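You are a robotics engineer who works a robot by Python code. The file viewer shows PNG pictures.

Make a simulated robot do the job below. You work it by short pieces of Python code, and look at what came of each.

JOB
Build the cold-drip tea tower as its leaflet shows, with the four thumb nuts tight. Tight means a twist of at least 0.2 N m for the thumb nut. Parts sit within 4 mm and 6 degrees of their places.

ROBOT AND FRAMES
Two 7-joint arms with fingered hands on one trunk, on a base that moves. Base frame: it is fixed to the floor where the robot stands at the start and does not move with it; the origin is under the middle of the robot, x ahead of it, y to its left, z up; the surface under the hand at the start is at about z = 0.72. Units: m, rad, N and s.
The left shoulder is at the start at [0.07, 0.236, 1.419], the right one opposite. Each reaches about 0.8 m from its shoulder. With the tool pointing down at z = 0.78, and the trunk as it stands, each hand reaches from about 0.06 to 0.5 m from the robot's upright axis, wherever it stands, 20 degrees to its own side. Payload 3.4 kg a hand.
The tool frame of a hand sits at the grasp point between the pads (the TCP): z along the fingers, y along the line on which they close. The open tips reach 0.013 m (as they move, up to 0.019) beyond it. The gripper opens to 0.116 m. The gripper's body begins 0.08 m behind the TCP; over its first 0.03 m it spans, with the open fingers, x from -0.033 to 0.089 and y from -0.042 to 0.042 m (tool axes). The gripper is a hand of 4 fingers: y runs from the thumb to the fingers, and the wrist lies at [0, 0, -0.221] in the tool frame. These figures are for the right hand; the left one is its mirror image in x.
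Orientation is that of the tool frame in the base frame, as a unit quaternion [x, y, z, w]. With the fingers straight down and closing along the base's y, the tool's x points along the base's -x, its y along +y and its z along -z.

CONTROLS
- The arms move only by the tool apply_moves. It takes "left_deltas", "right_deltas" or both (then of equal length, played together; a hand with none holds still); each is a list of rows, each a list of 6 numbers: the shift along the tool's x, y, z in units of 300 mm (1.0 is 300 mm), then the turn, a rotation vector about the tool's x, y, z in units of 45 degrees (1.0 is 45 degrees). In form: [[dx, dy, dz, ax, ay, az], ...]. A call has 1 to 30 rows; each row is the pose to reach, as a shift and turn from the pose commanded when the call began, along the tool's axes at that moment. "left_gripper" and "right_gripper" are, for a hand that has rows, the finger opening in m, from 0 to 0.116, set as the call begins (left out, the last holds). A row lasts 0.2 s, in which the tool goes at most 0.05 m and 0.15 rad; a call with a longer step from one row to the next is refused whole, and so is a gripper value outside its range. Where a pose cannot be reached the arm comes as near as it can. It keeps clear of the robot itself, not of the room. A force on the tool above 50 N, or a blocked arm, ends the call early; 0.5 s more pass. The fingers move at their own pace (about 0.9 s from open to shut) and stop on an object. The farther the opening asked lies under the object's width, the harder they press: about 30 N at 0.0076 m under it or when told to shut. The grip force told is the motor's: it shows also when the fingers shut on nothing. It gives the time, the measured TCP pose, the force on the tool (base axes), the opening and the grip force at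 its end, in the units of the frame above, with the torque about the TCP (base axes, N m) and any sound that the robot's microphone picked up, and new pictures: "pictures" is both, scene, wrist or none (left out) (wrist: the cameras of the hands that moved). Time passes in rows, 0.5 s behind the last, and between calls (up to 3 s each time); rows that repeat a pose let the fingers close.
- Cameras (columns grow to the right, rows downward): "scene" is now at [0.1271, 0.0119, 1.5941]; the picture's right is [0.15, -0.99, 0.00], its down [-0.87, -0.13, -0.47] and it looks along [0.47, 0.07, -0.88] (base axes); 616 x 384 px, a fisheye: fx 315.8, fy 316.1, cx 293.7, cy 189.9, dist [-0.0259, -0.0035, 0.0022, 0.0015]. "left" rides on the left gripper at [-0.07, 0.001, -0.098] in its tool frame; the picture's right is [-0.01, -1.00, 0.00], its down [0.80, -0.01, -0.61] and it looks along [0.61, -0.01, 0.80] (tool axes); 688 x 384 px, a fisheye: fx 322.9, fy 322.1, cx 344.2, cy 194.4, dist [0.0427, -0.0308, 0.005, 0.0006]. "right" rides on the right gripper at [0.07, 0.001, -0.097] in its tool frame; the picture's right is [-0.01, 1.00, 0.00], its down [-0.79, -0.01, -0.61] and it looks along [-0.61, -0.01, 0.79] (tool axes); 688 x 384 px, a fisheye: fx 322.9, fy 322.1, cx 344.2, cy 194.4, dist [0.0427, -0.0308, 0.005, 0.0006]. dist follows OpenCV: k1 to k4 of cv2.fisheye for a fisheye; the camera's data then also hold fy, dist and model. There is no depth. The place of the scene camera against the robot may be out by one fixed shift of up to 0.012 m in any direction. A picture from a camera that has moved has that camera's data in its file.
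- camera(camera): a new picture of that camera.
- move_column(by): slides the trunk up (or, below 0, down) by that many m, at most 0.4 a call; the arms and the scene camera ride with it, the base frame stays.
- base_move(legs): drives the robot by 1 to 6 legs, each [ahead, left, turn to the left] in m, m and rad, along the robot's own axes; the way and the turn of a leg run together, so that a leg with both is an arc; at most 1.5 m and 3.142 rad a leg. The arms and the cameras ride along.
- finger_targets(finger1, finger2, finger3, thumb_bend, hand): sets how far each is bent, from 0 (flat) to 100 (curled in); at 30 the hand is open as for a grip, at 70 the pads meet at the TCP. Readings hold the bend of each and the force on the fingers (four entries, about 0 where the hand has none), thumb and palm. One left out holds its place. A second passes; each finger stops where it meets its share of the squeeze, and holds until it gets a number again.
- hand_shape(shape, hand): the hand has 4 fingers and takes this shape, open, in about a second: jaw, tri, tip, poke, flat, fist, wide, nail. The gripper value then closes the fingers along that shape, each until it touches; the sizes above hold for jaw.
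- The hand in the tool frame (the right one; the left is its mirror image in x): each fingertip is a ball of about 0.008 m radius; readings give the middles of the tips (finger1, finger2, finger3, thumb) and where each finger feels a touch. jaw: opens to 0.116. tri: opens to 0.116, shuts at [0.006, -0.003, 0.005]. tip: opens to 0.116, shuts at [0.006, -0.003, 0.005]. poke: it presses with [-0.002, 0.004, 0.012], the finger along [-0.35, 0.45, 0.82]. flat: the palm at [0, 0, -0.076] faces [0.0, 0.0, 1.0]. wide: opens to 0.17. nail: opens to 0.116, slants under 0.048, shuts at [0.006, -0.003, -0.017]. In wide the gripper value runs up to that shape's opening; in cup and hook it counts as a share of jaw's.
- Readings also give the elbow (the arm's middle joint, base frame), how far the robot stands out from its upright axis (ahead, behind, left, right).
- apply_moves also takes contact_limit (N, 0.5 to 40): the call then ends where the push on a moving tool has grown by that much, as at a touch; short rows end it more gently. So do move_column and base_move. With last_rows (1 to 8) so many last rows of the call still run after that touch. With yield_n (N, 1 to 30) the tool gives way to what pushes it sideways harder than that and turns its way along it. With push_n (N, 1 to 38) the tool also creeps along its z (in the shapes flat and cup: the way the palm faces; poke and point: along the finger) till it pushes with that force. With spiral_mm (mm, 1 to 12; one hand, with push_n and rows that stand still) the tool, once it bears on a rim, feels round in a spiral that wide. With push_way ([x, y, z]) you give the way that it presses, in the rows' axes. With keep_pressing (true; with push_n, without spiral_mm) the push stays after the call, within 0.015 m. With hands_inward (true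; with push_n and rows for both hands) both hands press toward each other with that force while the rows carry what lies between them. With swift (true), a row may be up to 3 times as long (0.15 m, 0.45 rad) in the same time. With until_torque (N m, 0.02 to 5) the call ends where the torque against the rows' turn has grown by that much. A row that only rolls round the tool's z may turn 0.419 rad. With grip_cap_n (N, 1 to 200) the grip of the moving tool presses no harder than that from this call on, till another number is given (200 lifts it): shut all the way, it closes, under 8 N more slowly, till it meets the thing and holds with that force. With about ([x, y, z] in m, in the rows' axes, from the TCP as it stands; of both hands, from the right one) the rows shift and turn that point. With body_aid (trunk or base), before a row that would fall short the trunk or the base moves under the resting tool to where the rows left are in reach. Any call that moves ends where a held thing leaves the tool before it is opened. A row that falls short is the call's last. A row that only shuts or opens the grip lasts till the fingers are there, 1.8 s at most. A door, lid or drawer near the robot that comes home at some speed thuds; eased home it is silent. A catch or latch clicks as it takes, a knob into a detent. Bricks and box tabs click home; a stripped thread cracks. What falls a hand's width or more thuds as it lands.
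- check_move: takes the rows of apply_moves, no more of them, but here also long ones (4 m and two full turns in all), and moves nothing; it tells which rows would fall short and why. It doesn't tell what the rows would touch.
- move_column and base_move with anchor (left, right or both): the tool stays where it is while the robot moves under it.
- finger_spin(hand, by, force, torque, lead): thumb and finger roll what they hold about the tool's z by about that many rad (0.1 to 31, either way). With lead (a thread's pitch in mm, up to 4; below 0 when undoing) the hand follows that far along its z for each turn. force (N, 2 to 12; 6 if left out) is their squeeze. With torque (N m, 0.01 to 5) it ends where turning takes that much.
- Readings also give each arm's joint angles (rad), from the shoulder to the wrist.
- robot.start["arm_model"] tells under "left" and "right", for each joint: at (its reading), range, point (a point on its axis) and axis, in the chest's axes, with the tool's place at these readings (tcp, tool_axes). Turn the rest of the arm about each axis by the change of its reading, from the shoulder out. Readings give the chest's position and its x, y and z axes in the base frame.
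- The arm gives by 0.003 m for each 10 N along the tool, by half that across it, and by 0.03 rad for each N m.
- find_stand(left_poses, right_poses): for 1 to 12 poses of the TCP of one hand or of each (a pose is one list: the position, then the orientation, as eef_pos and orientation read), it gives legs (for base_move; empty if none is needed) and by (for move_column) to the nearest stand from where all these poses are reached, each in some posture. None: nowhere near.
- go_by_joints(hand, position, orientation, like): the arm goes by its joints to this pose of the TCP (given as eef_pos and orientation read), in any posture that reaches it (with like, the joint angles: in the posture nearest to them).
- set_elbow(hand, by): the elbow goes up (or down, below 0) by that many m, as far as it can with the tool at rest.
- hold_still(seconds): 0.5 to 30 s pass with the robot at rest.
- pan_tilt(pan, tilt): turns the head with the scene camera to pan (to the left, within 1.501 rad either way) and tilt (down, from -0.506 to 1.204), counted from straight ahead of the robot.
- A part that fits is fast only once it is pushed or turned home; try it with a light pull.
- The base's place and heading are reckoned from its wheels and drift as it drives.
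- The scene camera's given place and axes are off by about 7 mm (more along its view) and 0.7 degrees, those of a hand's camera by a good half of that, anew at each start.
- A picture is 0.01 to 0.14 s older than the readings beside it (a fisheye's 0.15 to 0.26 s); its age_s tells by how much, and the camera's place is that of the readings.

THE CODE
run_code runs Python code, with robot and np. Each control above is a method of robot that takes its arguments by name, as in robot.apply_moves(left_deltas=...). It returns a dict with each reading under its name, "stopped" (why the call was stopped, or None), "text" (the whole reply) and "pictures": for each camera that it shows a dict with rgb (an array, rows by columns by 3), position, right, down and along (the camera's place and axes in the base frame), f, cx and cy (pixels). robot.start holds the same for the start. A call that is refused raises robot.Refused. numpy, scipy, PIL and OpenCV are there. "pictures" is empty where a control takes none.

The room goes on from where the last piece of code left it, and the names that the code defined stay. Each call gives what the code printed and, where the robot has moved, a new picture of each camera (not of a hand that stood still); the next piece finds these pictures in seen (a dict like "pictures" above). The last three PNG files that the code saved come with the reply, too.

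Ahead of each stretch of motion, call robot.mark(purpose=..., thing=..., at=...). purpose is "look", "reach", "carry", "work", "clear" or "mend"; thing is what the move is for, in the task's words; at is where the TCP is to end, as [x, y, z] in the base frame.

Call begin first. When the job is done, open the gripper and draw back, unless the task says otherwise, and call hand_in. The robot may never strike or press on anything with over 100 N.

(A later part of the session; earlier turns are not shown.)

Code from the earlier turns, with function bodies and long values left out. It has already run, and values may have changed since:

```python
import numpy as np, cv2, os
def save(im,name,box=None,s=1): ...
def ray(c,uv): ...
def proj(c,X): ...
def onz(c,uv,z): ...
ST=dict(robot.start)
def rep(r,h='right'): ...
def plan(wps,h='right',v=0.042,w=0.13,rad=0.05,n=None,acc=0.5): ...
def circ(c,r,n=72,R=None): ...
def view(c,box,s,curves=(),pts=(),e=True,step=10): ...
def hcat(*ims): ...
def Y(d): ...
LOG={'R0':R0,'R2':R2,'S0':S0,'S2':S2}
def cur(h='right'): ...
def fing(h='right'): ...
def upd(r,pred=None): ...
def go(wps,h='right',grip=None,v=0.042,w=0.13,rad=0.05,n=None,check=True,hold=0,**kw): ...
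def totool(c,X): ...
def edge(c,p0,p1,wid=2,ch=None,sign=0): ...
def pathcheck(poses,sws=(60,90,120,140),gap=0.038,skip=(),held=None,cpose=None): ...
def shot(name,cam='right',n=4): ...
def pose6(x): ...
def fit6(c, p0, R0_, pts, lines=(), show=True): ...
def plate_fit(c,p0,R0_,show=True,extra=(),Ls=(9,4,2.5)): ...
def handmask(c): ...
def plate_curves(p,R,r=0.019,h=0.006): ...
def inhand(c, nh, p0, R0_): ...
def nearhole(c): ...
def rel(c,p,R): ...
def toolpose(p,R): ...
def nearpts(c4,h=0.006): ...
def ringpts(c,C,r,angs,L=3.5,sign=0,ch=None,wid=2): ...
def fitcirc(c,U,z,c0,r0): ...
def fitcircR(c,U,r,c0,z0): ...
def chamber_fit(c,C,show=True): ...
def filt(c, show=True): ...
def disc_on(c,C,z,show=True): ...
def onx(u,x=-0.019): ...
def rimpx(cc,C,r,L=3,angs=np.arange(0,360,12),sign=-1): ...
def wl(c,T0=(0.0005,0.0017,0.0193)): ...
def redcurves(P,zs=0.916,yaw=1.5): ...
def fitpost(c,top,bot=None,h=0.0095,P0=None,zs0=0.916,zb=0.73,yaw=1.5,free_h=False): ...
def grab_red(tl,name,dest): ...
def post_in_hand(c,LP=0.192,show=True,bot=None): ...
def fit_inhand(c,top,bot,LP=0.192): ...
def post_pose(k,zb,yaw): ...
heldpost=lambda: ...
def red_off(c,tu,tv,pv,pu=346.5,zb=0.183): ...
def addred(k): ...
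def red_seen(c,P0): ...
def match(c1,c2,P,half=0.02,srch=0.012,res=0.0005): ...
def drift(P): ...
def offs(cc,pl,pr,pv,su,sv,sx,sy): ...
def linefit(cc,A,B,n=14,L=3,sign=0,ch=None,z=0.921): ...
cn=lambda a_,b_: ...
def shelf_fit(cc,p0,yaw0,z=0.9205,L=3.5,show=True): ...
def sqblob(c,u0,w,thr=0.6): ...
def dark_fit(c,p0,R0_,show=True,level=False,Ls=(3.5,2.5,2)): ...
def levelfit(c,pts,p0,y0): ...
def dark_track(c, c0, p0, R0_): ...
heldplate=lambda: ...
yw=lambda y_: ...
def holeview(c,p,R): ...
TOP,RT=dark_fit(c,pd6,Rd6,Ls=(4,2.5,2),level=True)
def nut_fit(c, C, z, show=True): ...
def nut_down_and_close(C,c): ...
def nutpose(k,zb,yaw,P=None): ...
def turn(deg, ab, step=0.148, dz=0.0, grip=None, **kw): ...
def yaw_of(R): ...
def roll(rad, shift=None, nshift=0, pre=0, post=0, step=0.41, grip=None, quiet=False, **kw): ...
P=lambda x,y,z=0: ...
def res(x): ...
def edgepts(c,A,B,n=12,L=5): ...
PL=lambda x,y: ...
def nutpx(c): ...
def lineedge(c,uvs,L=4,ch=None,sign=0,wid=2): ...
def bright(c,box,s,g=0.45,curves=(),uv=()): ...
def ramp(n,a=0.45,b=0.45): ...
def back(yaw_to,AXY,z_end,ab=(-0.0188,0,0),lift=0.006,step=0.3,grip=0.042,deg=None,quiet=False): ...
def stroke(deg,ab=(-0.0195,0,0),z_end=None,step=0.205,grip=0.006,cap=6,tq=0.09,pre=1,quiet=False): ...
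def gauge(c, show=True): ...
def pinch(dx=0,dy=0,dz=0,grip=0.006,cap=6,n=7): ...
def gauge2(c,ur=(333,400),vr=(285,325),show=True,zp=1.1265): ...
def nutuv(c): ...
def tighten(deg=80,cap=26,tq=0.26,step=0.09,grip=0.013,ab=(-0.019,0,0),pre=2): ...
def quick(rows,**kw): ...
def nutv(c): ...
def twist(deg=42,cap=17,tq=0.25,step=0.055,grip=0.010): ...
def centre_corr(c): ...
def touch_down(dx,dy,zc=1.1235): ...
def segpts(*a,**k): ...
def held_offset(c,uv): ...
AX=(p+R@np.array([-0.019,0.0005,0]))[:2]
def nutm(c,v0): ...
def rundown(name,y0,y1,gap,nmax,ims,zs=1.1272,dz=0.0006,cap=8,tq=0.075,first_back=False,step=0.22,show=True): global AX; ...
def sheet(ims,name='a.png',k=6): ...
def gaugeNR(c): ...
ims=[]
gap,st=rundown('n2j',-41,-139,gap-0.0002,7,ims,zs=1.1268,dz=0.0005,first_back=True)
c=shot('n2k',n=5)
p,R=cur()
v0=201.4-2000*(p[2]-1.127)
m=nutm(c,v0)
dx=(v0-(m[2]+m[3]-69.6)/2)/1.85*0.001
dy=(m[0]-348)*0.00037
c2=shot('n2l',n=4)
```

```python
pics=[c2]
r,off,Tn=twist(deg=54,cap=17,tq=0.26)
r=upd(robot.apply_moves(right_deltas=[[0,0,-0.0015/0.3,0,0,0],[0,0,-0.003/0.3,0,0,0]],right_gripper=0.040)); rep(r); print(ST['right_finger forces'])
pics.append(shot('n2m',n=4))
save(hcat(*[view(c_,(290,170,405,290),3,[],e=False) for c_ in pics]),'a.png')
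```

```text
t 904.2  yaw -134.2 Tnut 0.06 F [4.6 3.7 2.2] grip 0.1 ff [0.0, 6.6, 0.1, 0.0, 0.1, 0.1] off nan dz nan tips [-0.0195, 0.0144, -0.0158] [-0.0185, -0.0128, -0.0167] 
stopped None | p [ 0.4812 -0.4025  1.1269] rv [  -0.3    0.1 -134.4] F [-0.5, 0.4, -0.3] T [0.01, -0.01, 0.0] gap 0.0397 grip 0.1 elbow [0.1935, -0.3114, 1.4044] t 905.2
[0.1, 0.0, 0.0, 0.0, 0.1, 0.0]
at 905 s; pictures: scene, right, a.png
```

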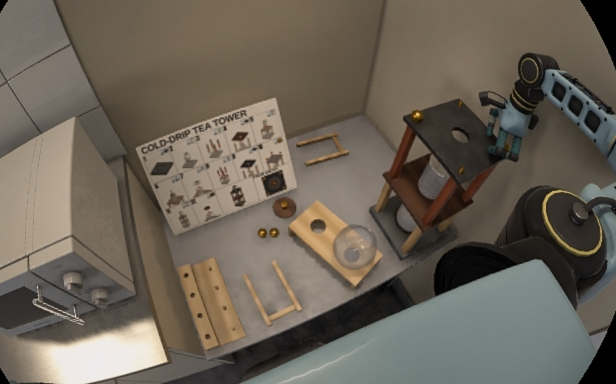

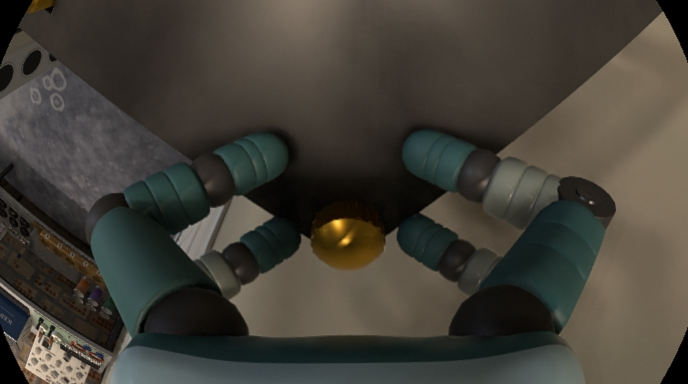

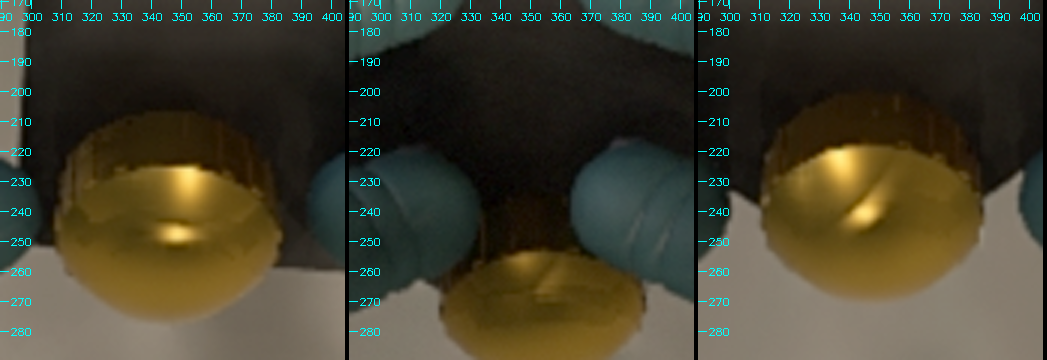

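```python
def final_twist(name,y0,deg,foot_t=206.3,cap=17,tq=0.26,step=0.055):
    global pics,AX
    r=back(y0,AX,1.127,ab=(-0.019,0,0),lift=0.002,step=0.16,grip=0.036)
    c=shot(name+'a',n=5); p,R=cur(); v0=foot_t-2000*(p[2]-1.1243); m=nutm(c,v0)
    dx=(v0-(m[2]+m[3]-69.6)/2)/1.85*0.001; dy=(m[0]-347.5)*0.00037; print(np.round(m,1),'dx %.4f dy %.4f'%(dx,dy))
    assert abs(dx)<0.0045 and abs(dy)<0.0045 and abs(m[3]-m[2]-69.6)<3
    AX=(p+R@np.array([-0.019+dx,dy,0]))[:2]
    touch_down(dx,dy,zc=1.1232)
    c2=shot(name+'b',n=4); m=nutm(c2,207); print(np.round(m,1)); pics=[c2]
    e=foot_t-(m[2]+m[3]-69.6)/2
    if abs(e)>1.3:
        upd(robot.apply_moves(right_deltas=[[float(e/1.85*0.001/0.3),float((m[0]-347.5)*0.00037/0.3),0.0001/0.3,0,0,0]])); c2=shot(name+'b',n=4); m=nutm(c2,207); print(np.round(m,1)); pics=[c2]
    r,off,Tn=twist(deg=deg,cap=cap,tq=tq,step=step); stp=r['stopped']
    r=upd(robot.apply_moves(right_deltas=[[0,0,-0.0015/0.3,0,0,0],[0,0,-0.003/0.3,0,0,0]],right_gripper=0.042)); rep(r); print(ST['right_finger forces'])
    pics.append(shot(name+'c',n=4))
    save(hcat(*[view(c_,(290,170,405,290),3,[],e=False) for c_ in pics]),'a.png')
    return stp
p,R=cur(); AX=(p+R@np.array([-0.019,0,0]))[:2]
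final_twist('n2n',-108,26)
```

```text
back 26  | axis [ 0.4661 -0.4161  1.1281] yaw -108 q7 0.11 F [-0.2, -0.1, 0.4] ff [0.0, 0.0, 0.1, 0.0, 0.0, 0.1] t 907.0 
[348.9  71.7 201.  269. ] dx -0.0008 dy 0.0005
stopped stopped in row 6 (right hand): the force on the tool changed by as much as was asked; the commanded pose now lies on the row's line, as far along as the tool got | p [ 0.4729 -0.3987  1.124 ] rv [  -0.3    0.  -107.8] F [0.1, -0.3, 0.8] T [-0.01, -0.01, -0.04] gap 0.035 grip 0.0 elbow [0.1883, -0.309, 1.4061] t 908.7
[0.1, 0.1, 0.0, 0.0, 0.0, 0.0]
[347.6  74.4 205.4 274.6]
t 912.3  yaw -134.5 Tnut 0.01 F [-0.5 -1.2 -1.8] grip 16.8 ff [0.0, 11.9, 13.0, 0.1, 0.0, 0.0] off 0.0022 dz 0.0003 tips [-0.0188, 0.0177, -0.0192] [-0.0187, -0.0181, -0.0184] 
stopped None | p [ 0.4816 -0.4023  1.128 ] rv [   0.     0.2 -134.5] F [0.2, 0.4, -1.5] T [0.0, 0.04, 0.02] gap 0.0428 grip 0.0 elbow [0.1986, -0.3122, 1.4102] t 913.3
[0.0, 0.0, 0.0, 0.1, 0.1, 0.0]
at 913 s; pictures: scene, a.png
```

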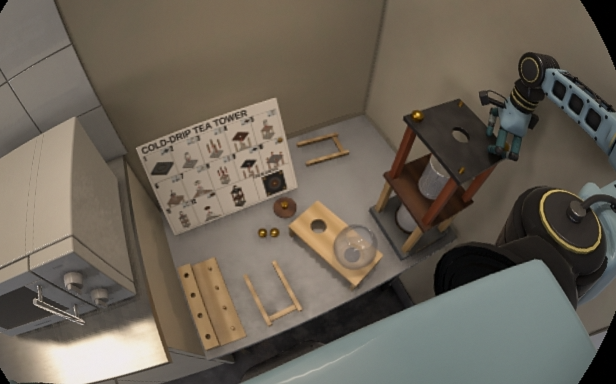

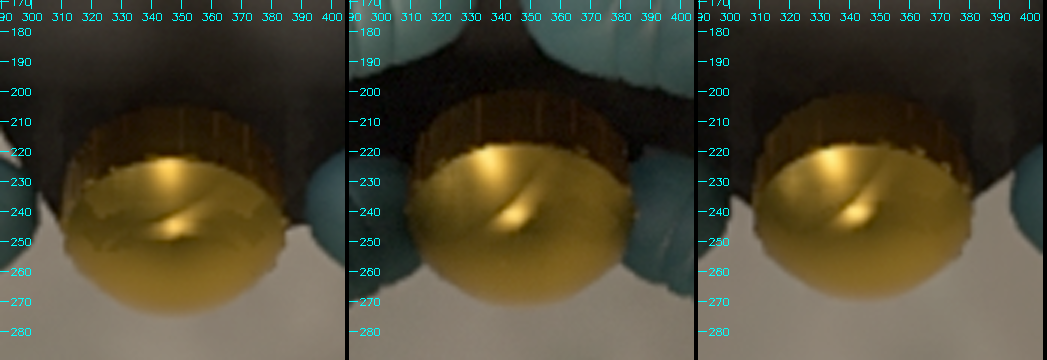

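```python
final_twist('n2o',-110,24,foot_t=207.0,tq=0.215)
```

```text
back 25  | axis [ 0.4654 -0.418   1.1263] yaw -110 q7 0.138 F [0.3, -0.4, 0.5] ff [0.0, 0.0, 0.0, 0.0, 0.0, 0.0] t 915.5 
[352.6  75.  196.4 266.9] dx 0.0034 dy 0.0019
stopped stopped in row 4 (right hand): the force on the tool changed by as much as was asked; the commanded pose now lies on the row's line, as far along as the tool got | p [ 0.4743 -0.3971  1.1246] rv [  -0.1    0.1 -109.8] F [-0.1, 0.0, 3.1] T [0.03, 0.01, 0.0] gap 0.0357 grip 0.0 elbow [0.1879, -0.3082, 1.4067] t 917.2
[0.6, 0.0, 0.1, 0.0, 0.0, 0.0]
[346.8  74.7 207.4 276.3]
t 921.2  yaw -134.1 Tnut 0.15 F [-0.2 -0.2 -0.7] grip 10.5 ff [0.0, 13.3, 12.1, 0.0, 0.0, 0.0] off 0.0002 dz -0.0005 tips [-0.0185, 0.0172, -0.0166] [-0.0192, -0.0199, -0.0162] 
stopped None | p [ 0.4819 -0.4011  1.1266] rv [  -0.1    0.1 -134.5] F [0.4, -0.9, 0.3] T [0.01, 0.0, 0.0] gap 0.0429 grip 0.1 elbow [0.1957, -0.3118, 1.4091] t 922.2
[0.0, 0.1, 0.0, 0.0, 0.1, 0.0]
at 922 s; pictures: scene, a.png
```

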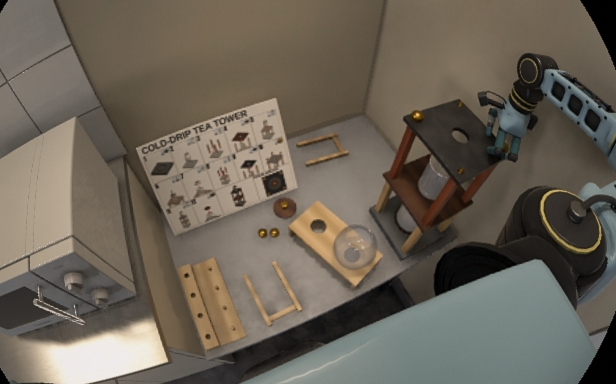

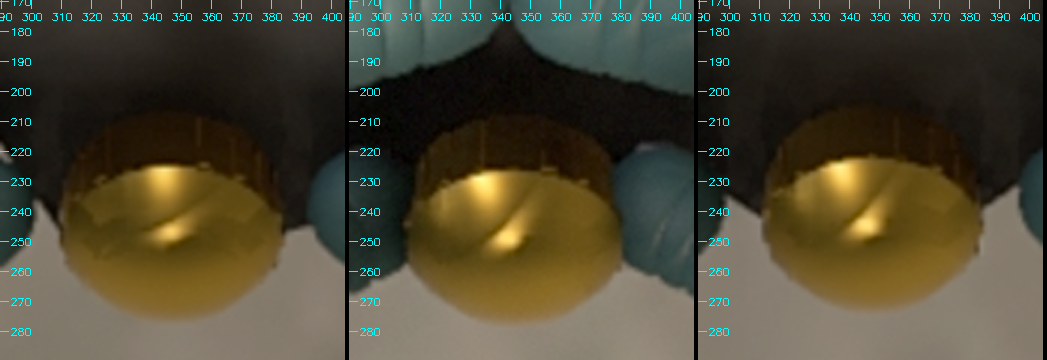

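```python
def settle_on(name,y0,foot_t=207.0):
    global pics,AX
    r=back(y0,AX,1.127,ab=(-0.019,0,0),lift=0.002,step=0.16,grip=0.036)
    c=shot(name+'a',n=5); p,R=cur(); v0=foot_t-2000*(p[2]-1.1243); m=nutm(c,v0)
    dx=(v0-(m[2]+m[3]-69.6)/2)/1.85*0.001; dy=(m[0]-347.5)*0.00037; print(np.round(m,1),'dx %.4f dy %.4f'%(dx,dy))
    assert abs(dx)<0.0045 and abs(dy)<0.0045 and abs(m[3]-m[2]-69.6)<3
    AX=(p+R@np.array([-0.019+dx,dy,0]))[:2]
    touch_down(dx,dy,zc=1.1236)
    c2=shot(name+'b',n=4); m=nutm(c2,207); print(np.round(m,1)); pics=[c2]
    e=foot_t-(m[2]+m[3]-69.6)/2
    if abs(e)>1.3:
        upd(robot.apply_moves(right_deltas=[[float(e/1.85*0.001/0.3),float((m[0]-347.5)*0.00037/0.3),0.0001/0.3,0,0,0]])); c2=shot(name+'b',n=4); m=nutm(c2,207); print(np.round(m,1)); pics=[c2]
def step_twist(name,steps,cap=16,goal=0.25):
    r,off,Tn=quick([[0,0,0,0,0,a/45] for a in (0.15,0.3,0.45)]+[[0,0,0,0,0,steps[0]*f/45] for f in (0.5,1)],about=[-0.019,0,0],right_gripper=0.010,grip_cap_n=cap)
    for a in steps[1:]:
        if not abs(off)<0.0016 or Tn>goal: break
        r,off,Tn=quick([[0,0,0,0,0,a/45]],about=[-0.019,0,0])
    r=upd(robot.apply_moves(right_deltas=[[0,0,-0.0015/0.3,0,0,0],[0,0,-0.003/0.3,0,0,0]],right_gripper=0.042)); rep(r); print(ST['right_finger forces'])
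    pics.append(shot(name+'c',n=4))
    sheet([bright(c_,(298,195,398,285),3.4,g=0.6) for c_ in pics],k=4)
settle_on('n2p',-92)
step_twist('n2p',(8,6,6,6,6,6))
```

```text
back 43  | axis [ 0.4683 -0.4163  1.1281] yaw -92 q7 -0.168 F [0.0, 0.1, 0.0] ff [0.1, 0.0, 0.0, 0.1, 0.0, 0.0] t 924.5 
[344.2  74.4 199.3 267.9] dx 0.0004 dy -0.0012
stopped stopped in row 5 (right hand): the force on the tool changed by as much as was asked; the commanded pose now lies on the row's line, as far along as the tool got | p [ 0.467  -0.3964  1.1249] rv [ -0.   -0.1 -92. ] F [0.7, 0.5, -0.2] T [0.0, 0.01, -0.02] gap 0.0359 grip 0.0 elbow [0.1825, -0.31, 1.4083] t 926.2
[0.0, 0.1, 0.0, 0.1, 0.0, 0.0]
[349.7  75.2 205.6 275.3]
[347.   75.3 207.4 276.4]
t 928.7 stopped in row 5 (right hand): the held thing left the tool; yaw -92.1 Tnut -0.00 F [-0.9 -0.5 -0.9] grip 16.2 ff [0.0, 13.6, 14.7, 0.0, 0.1, 0.0] off 0.0005 dz 0.0001 tips [-0.0194, 0.0173, -0.0184] [-0.019, -0.0178, -0.0179] 
t 929.6  yaw -98.0 Tnut 0.11 F [ 0.  -0.2 -1.2] grip 16.5 ff [0.0, 13.9, 14.7, 0.0, 0.1, 0.0] off 0.0005 dz 0.0006 tips [-0.0194, 0.0173, -0.0184] [-0.019, -0.0178, -0.0179] 
t 930.3  yaw -103.5 Tnut 0.18 F [-0.2  0.  -0.7] grip 16.3 ff [0.0, 15.0, 15.6, 0.0, 0.0, 0.0] off 0.0008 dz 0.0000 tips [-0.0194, 0.0173, -0.0184] [-0.019, -0.0178, -0.0179] 
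t 931.1  yaw -110.2 Tnut 0.08 F [-0.1  0.9 -2. ] grip 15.8 ff [0.0, 12.2, 11.5, 0.0, 0.0, 0.0] off -0.0009 dz 0.0009 tips [-0.0194, 0.0173, -0.0184] [-0.019, -0.0178, -0.0179] 
t 931.9  yaw -116.0 Tnut 0.06 F [ 1.3  1.9 -0.7] grip 15.8 ff [0.0, 12.5, 11.6, 0.0, 0.1, 0.1] off -0.0000 dz 0.0006 tips [-0.0194, 0.0173, -0.0184] [-0.0188, -0.0179, -0.019] 
t 932.6  yaw -121.8 Tnut 0.17 F [0.3 3.  0.1] grip 16.0 ff [0.0, 13.3, 12.1, 0.0, 0.0, 0.0] off -0.0009 dz 0.0002 tips [-0.0194, 0.0173, -0.0184] [-0.0188, -0.0179, -0.019] 
stopped None | p [ 0.4777 -0.3988  1.1268] rv [  -0.     0.2 -122.1] F [0.1, 0.3, -1.7] T [-0.03, 0.01, -0.03] gap 0.0414 grip 0.0 elbow [0.1909, -0.3124, 1.412] t 933.5
[0.1, 0.1, 0.0, 0.0, 0.1, 0.0]
at 934 s; pictures: scene, right, a.png
```

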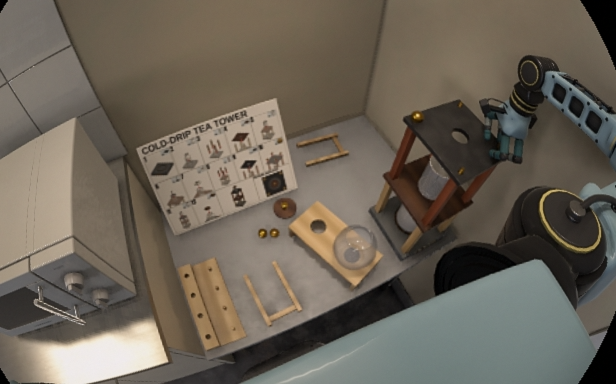

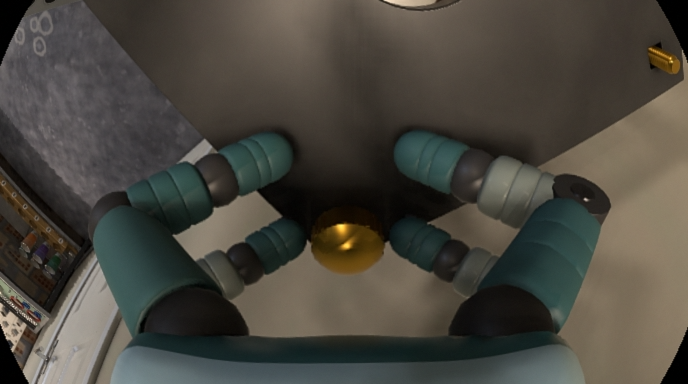

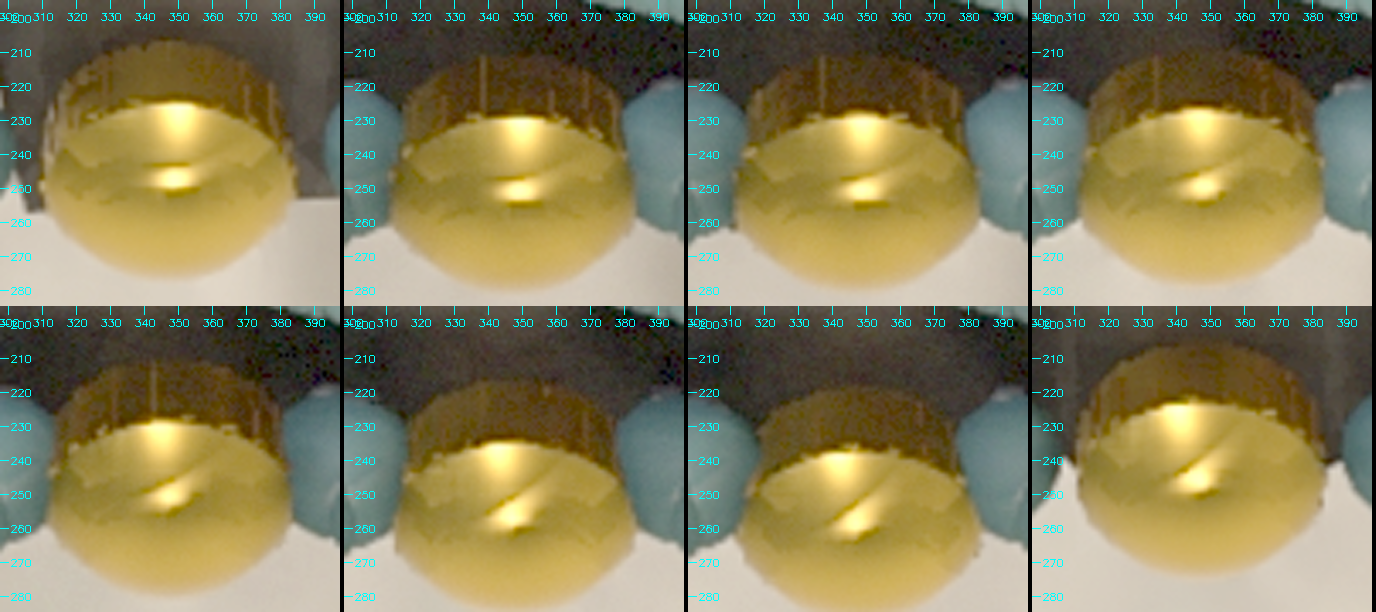

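```python
p,R=cur(); R2=Y(-90); hp=np.r_[AX,1.165]-R2@np.array([-0.019,0,0])
robot.mark(purpose='reach',thing='thumb nut',at=[float(v) for v in hp-[0,0,0.015]])
r=go([(p+[0,0,0.02],R),(hp,R2)],v=0.015,rad=0.012)
r=upd(robot.hand_shape(shape='tri',hand='right')); fing()
r=go([(hp-[0,0,0.007],R2)],grip=0.036,v=0.002,hold=1); ST['right_touch']=None; fing()
c=shot('n2q',n=6)
def foot_v(c,x=-0.0191,zfoot=1.1313):
    p,R=c['tcp'],c['Rt']; X=p+R@np.array([x+0.0134,0,0]); X[2]=zfoot
    return proj(c,X)[0]
print(foot_v(c),[ (foot_v(LOG[k]),nutm(LOG[k],207)[2]) for k in ('n2pb','n2ob','k16','k9')])
save(view(c,(250,110,450,290),5,[],e=False),'a.png')
```

```text
stopped None | p [ 0.4668 -0.397   1.1646] rv [ -0.   -0.1 -90. ] F [-0.3, 0.8, 0.3] T [-0.03, 0.02, 0.02] gap 0.0413 grip 0.2 elbow [0.1752, -0.3044, 1.4165] t 935.7
{'right_finger_gap': 0.1134, 'right_shape': 'tri', 'right_bend': [32.0, 32.0, 32.0, 30.0], 'right_finger forces': [0.0, 0.0, 0.0, 0.1, 0.0, 0.0], 'right_fingertips': [[0.0195, 0.0629, 0.0052], [-0.0196, 0.0638, 0.0045], [-0.0196, -0.0629, 0.005], [0.0185, -0.0651, 0.0056]], 'right_touch': [None, [-0.0206, 0.0129, -0.018], [-0.0195, -0.0132, -0.0191], None]}
stopped None | p [ 0.4674 -0.3965  1.1583] rv [ -0.   -0.1 -90. ] F [-0.3, -0.1, 0.1] T [0.03, 0.0, -0.03] gap 0.0356 grip 0.0 elbow [0.1744, -0.3092, 1.412] t 939.3
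{'right_finger_gap': 0.0356, 'right_shape': 'tri', 'right_bend': [58.0, 58.0, 58.0, 58.0], 'right_finger forces': [0.0, 0.0, 0.1, 0.0, 0.0, 0.1], 'right_fingertips': [[0.0184, 0.0259, 0.0053], [-0.0188, 0.026, 0.0044], [-0.0184, -0.0259, 0.005], [0.0192, -0.0258, 0.0047]], 'right_touch': None}
[346.7223 159.4742] [(array([346.033 , 210.0018]), np.float64(207.35)), (array([344.797 , 208.8575]), np.float64(207.4)), (array([345.7036, 209.2735]), np.float64(207.0)), (array([343.6288, 210.7858]), np.float64(207.7))]
at 939 s; pictures: scene, right, a.png
```

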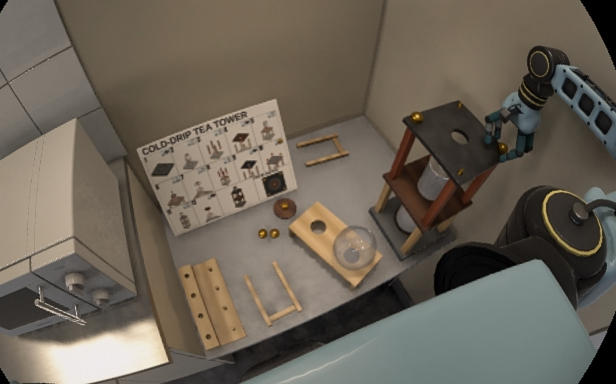

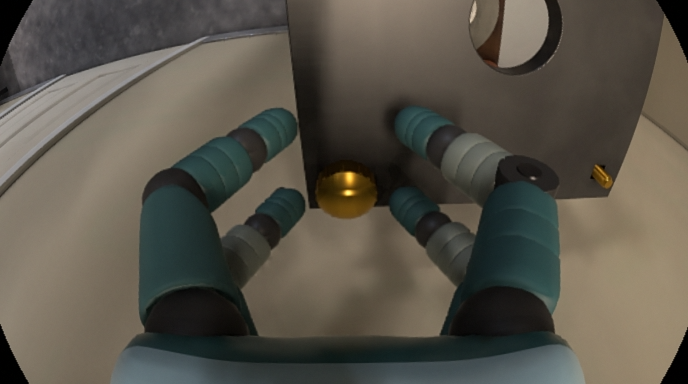

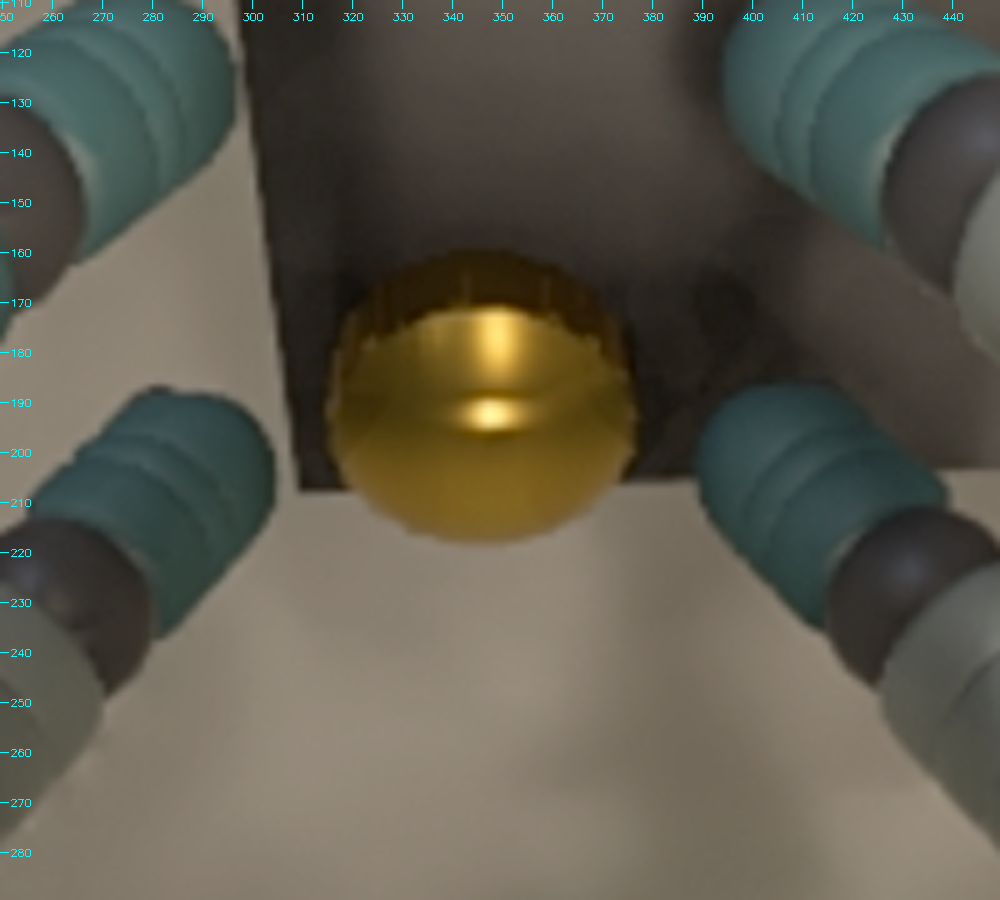

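```python
p,R=cur(); rows=[[-0.001/0.3,-0.0002/0.3,d/0.3,0,0,0] for d in (0.003,0.0055,0.007,0.008,0.009,0.010,0.011,0.012,0.013,0.014,0.015)]
r=upd(robot.apply_moves(right_deltas=rows,contact_limit=1.8)); rep(r); ST['right_touch']=r.get('right_touch'); fing()
c=shot('n2r',n=6); print(foot_v(c,-0.0178))
def nutT(c,v0):
    foot=edge(c,(347,v0-8),(347,v0+8),6,(1,0,-1.3),1)[1]; far=edge(c,(347,v0+53),(347,v0+71),5,(1,0,-1.3),-1)[1]; vv=far-26
    l=edge(c,(305,vv),(326,vv),3,(1,0,-1.3),1)[0]; r_=edge(c,(368,vv),(389,vv),3,(1,0,-1.3),-1)[0]
    return np.array([(l+r_)/2,r_-l,foot,far])
print(nutT(c,foot_v(c,-0.0178)[1]))
save(view(c,(250,110,450,290),5,[],e=False),'a.png')
```

```text
stopped stopped in row 11 (right hand): the force on the tool changed by as much as was asked; the commanded pose now lies on the row's line, as far along as the tool got | p [ 0.4685 -0.3979  1.1452] rv [ -0.   -0.2 -90. ] F [-0.5, 0.3, 3.1] T [-0.01, 0.0, 0.0] gap 0.0354 grip 0.0 elbow [0.1836, -0.3077, 1.4153] t 942.3
{'right_finger_gap': 0.0354, 'right_shape': 'tri', 'right_bend': [58.0, 58.0, 58.0, 58.0], 'right_finger forces': [1.1, 0.2, 0.0, 0.0, 0.1, 0.0], 'right_fingertips': [[0.0186, 0.0246, 0.0038], [-0.0188, 0.026, 0.0044], [-0.0184, -0.0259, 0.005], [0.0192, -0.0258, 0.0047]], 'right_touch': [[0.0198, 0.0283, 0.0127], None, None, None]}
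[346.8437 173.0402]
[345.05    65.5    174.2402 237.3902]
at 942 s; pictures: scene, right, a.png
```

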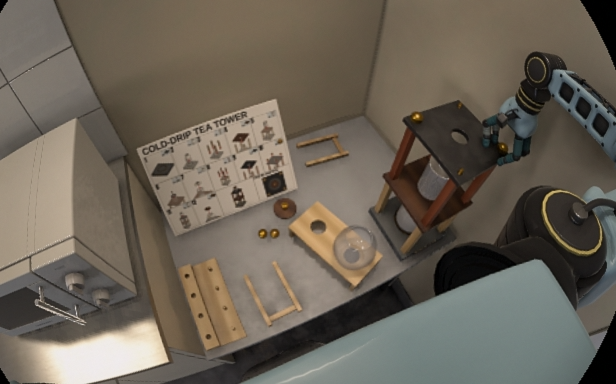

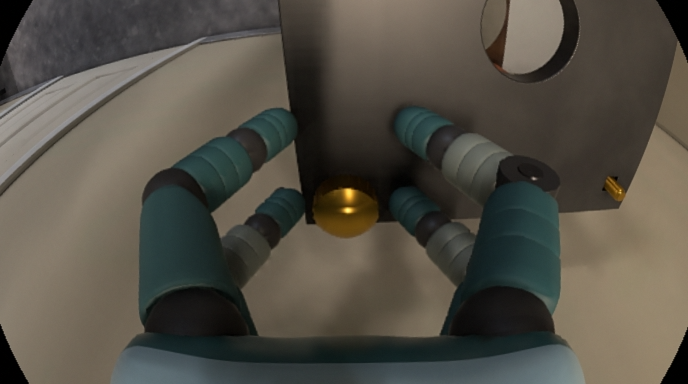

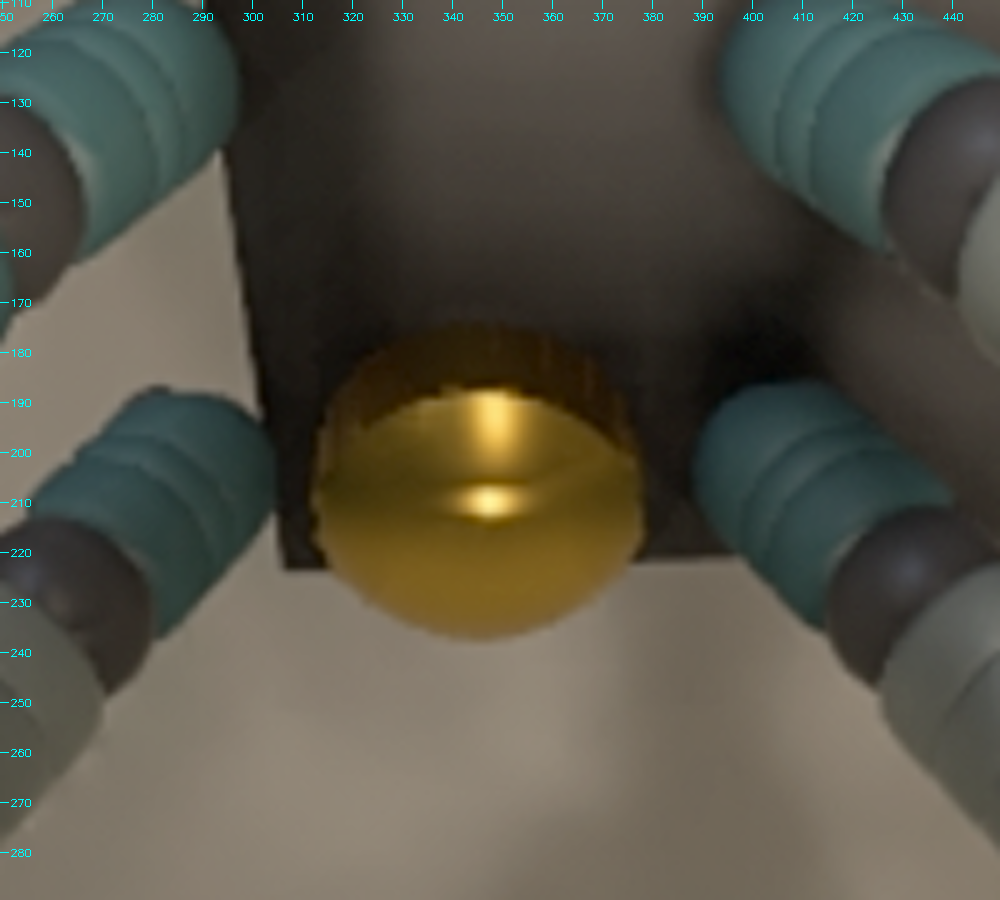

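```python
robot.mark(purpose='work',thing='thumb nut',at=[float(v) for v in cur()[0]])
r=upd(robot.apply_moves(right_deltas=[[-0.0006/0.3,-0.0007/0.3,-0.0011/0.3,0,0,0]])); rep(r); print(ST['right_finger forces'])
c=shot('n2s',n=4); print(nutT(c,172),foot_v(c,-0.0178)); pics=[c]
def step_twistT(name,steps,cap=24,goal=0.28,grip=0.010):
    r,off,Tn=quick([[0,0,0,0,0,a/45] for a in (0.15,0.3,0.45)]+[[0,0,0,0,0,steps[0]*f/45] for f in (0.5,1)],about=[-0.019,0,0],right_gripper=grip,grip_cap_n=cap)
    for a in steps[1:]:
        if not abs(off)<0.0018 or Tn>goal: break
        r,off,Tn=quick([[0,0,0,0,0,a/45]],about=[-0.019,0,0])
    r=upd(robot.apply_moves(right_deltas=[[0,0,-0.001/0.3,0,0,0],[0,0,-0.002/0.3,0,0,0]],right_gripper=0.038)); rep(r); print(ST['right_finger forces'])
    pics.append(shot(name,n=4))
    sheet([bright(c_,(298,155,398,250),3.4,g=0.6) for c_ in pics],k=4)
step_twistT('n2t',(10,6,5,5,5))
```

```text
stopped None | p [ 0.4678 -0.3985  1.1468] rv [ -0.1  -0.2 -90. ] F [0.1, -0.5, -0.6] T [0.0, 0.0, 0.01] gap 0.0352 grip 0.0 elbow [0.1777, -0.3068, 1.4127] t 943.1
[0.0, 0.1, 0.1, 0.0, 0.1, 0.1]
[345.35  66.4  172.25 235.3 ] [346.8368 170.8108]
t 945.7  yaw -100.0 Tnut 0.11 F [ 0.6  0.5 -3. ] grip 22.2 ff [0.1, 16.6, 16.6, 0.0, 0.0, 0.0] off 0.0003 dz -0.0000 tips [-0.0191, 0.0184, 0.0044] [-0.0192, -0.0175, 0.0037] 
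t 946.7  yaw -105.7 Tnut 0.21 F [ 1.   1.  -2.6] grip 23.9 ff [0.0, 21.5, 21.7, 0.0, 0.0, 0.1] off 0.0006 dz -0.0006 tips [-0.0191, 0.0184, 0.0044] [-0.0192, -0.0175, 0.0037] 
t 947.5  yaw -111.2 Tnut -0.05 F [-0.9 -1.7 -1.9] grip 24.2 ff [0.1, 19.5, 20.3, 0.0, 0.0, 0.0] off 0.0024 dz -0.0001 tips [-0.0196, 0.0172, 0.0041] [-0.0192, -0.0175, 0.0037] 
stopped None | p [ 0.4738 -0.3988  1.1491] rv [   0.     0.1 -111.2] F [-0.6, -0.8, 0.3] T [0.0, 0.02, 0.01] gap 0.038 grip 0.0 elbow [0.187, -0.3069, 1.4133] t 948.7
[0.0, 0.1, 0.0, 0.1, 0.1, 0.0]
at 949 s; pictures: scene, right, a.png
```

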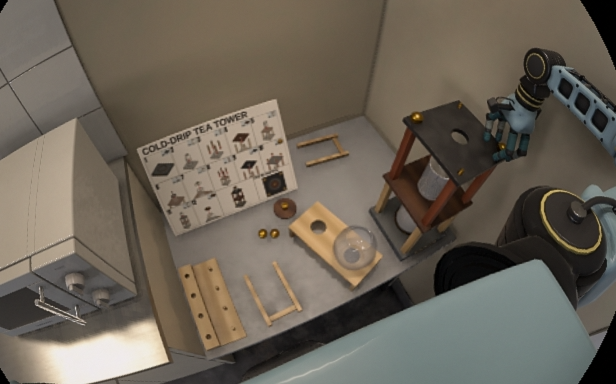

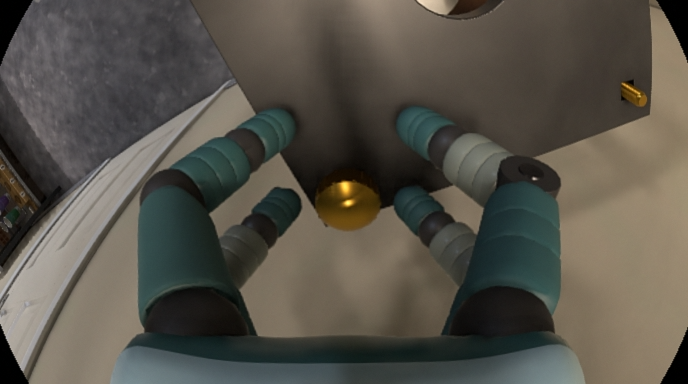

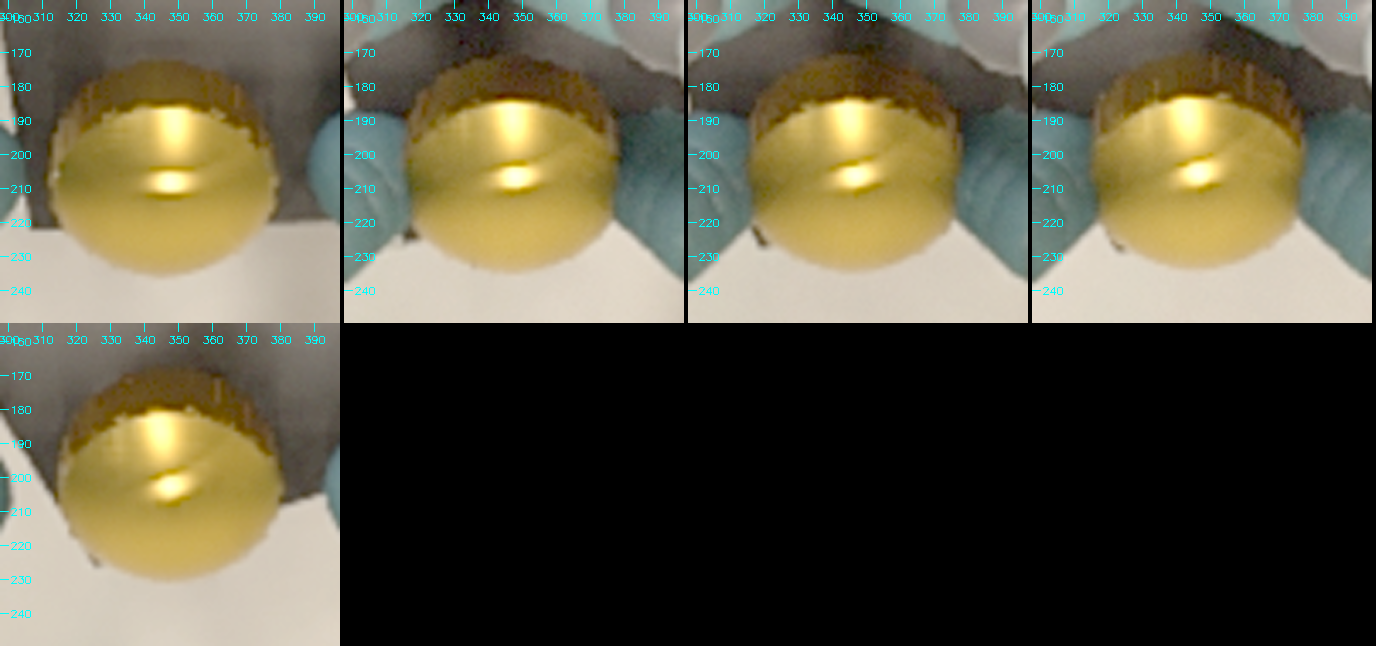

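```python
ZT=1.1462
def settleT(name,y0,xn=-0.0183,z=ZT):
    global pics,AX
    r=back(y0,AX,z+0.001,ab=(-0.019,0,0),lift=0.002,step=0.16,grip=0.036)
    for k in range(2):
        c=shot(name+'a',n=5); p,R=cur(); v0=foot_v(c,xn)[1]; m=nutT(c,v0)
        dx=(v0-(m[2]+m[3]-63.1)/2)/1.75*0.001; dy=(m[0]-346.8)*0.00041; print(np.round(m,1),'v0 %.1f dx %.4f dy %.4f z %.4f'%(v0,dx,dy,p[2]))
        assert abs(dx)<0.0045 and abs(dy)<0.0045 and abs(m[3]-m[2]-63.1)<3
        AX=(p+R@np.array([-0.019+dx,dy,0]))[:2]; pics=[c]
        if abs(dx)<0.0006 and abs(dy)<0.001 and abs(p[2]-z)<0.0009: break
        upd(robot.apply_moves(right_deltas=[[float(dx/0.3),float(dy/0.3),float((p[2]-z)/0.3),0,0,0]]))
def twistT(name,deg=26,cap=30,tq=0.27,step=0.055,grip=0.004,pre=5):
    n=int(np.ceil(np.radians(deg)/step)); f=np.arange(1,n+1)/n
    rows=[[0,0,0,0,0,0.15*(i+1)/45] for i in range(pre)]+[[0,0,0,0,0,float((0.15*pre+deg*a)/45)] for a in f]
    r,off,Tn=quick(rows,about=[-0.019,0,0],until_torque=tq,right_gripper=grip,grip_cap_n=cap); stp=r['stopped']; print(stp,r['right_ft_torque'])
    r=upd(robot.apply_moves(right_deltas=[[0,0,-0.001/0.3,0,0,0],[0,0,-0.002/0.3,0,0,0]],right_gripper=0.038)); rep(r); print(ST['right_finger forces'])
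    pics.append(shot(name+'c',n=4))
    sheet([bright(c_,(288,145,408,260),3.4,g=0.6) for c_ in pics],k=3)
    return stp
settleT('n2u',-92)
twistT('n2u')
```

```text
back 19  | axis [ 0.4675 -0.4156  1.1473] yaw -92 q7 -0.175 F [-0.1, -0.3, 0.5] ff [0.0, 0.0, 0.0, 0.0, 0.0, 0.1] t 950.6 
[348.   65.3 170.7 233.5] v0 171.3 dx 0.0004 dy 0.0005 z 1.1474
[346.7  65.8 174.6 236.8] v0 173.3 dx -0.0005 dy -0.0000 z 1.1459
t 955.8 stopped in row 14 (right hand): the torque grew by the amoun yaw -117.5 Tnut 0.28 F [-0.3  0.2  0.2] grip 30.2 ff [0.0, 28.0, 28.8, 0.1, 0.0, 0.0] off 0.0006 dz 0.0002 tips [-0.0187, 0.0187, 0.0036] [-0.019, -0.0178, 0.0038] 
stopped in row 14 (right hand): the torque grew by the amount asked; the commanded pose is now the measured one [-0.02, 0.01, 0.27]
stopped None | p [ 0.4756 -0.3991  1.1467] rv [  -0.3    0.2 -118. ] F [-0.1, 0.5, -0.7] T [0.01, -0.05, 0.01] gap 0.039 grip 0.0 elbow [0.1895, -0.3092, 1.415] t 956.8
[0.0, 0.0, 0.0, 0.0, 0.0, 0.0]
at 957 s; pictures: scene, right, a.png
```

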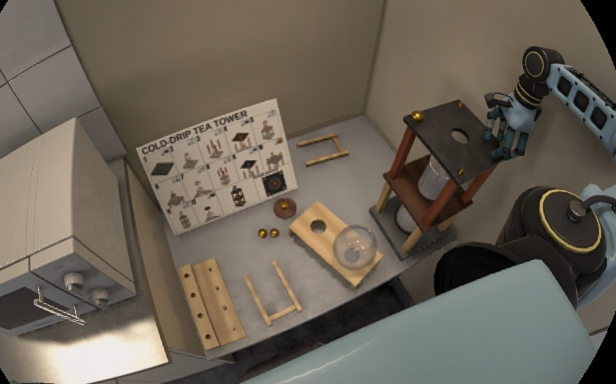

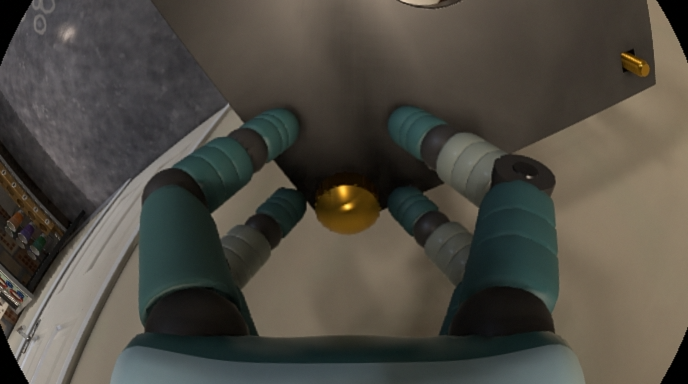

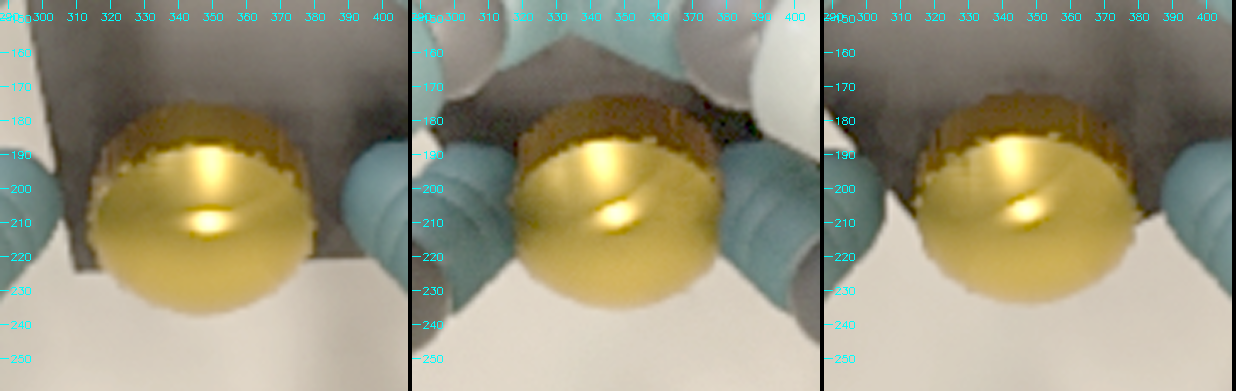

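```python
p,R=cur()
hov=np.r_[0.6935,0.0885+0.0178,0.92]
wps=[(p+[0.004,0.008,0.055],R),((0.635,-0.12,1.215),Y(-100)),((0.69,0.04,1.08),Y(-92)),(hov,Y(-90))]
pathcheck(plan(wps,rad=[0.025,0.05,0.05]),sws=(70,90))
robot.mark(purpose='reach',thing='thumb nut',at=[0.6935,0.106,0.735])
r=go(wps,grip=0.036,rad=[0.025,0.05,0.05])
r=upd(robot.move_column(by=float(1.272-ST['chest position'][2]))); rep(r); print(ST['chest position'])
c=shot('n3a',n=5); C=nut_fit(c,[0.6935,0.0885],0.7295)
save(view(c,(250,60,450,260),4.5,[circ(C,0.0134)],e=False),'a.png')
```

```text
hand: redNR 0.020 top 0.022 wall 0.031 redFL 0.061
 arm 70 wall 0.045 top 0.107 redNL 0.107
 arm 90 wall 0.045 top 0.146 redNL 0.151
 d 0.366..0.520 20 rows every row is in reach
stopped None | p [0.6934 0.1064 0.9195] rv [  0.    0.1 -90. ] F [-0.3, -0.4, -1.5] T [0.0, 0.04, 0.06] gap 0.0371 grip 0.0 elbow [0.4895, -0.1037, 1.2429] t 962.3
stopped None | p [0.6941 0.1064 0.8085] rv [  0.   0. -90.] F [-1.1, -0.3, -0.6] T [0.02, -0.02, -0.02] gap 0.0371 grip 0.0 elbow [0.4948, -0.1034, 1.1393] t 964.4
[0.1707, 0.1843, 1.2724]
nut [0.6943 0.0888 0.0134] res 0.0001 tool [-0.0177  0.0002  0.079 ]
at 964 s; pictures: scene, right, left, a.png
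```

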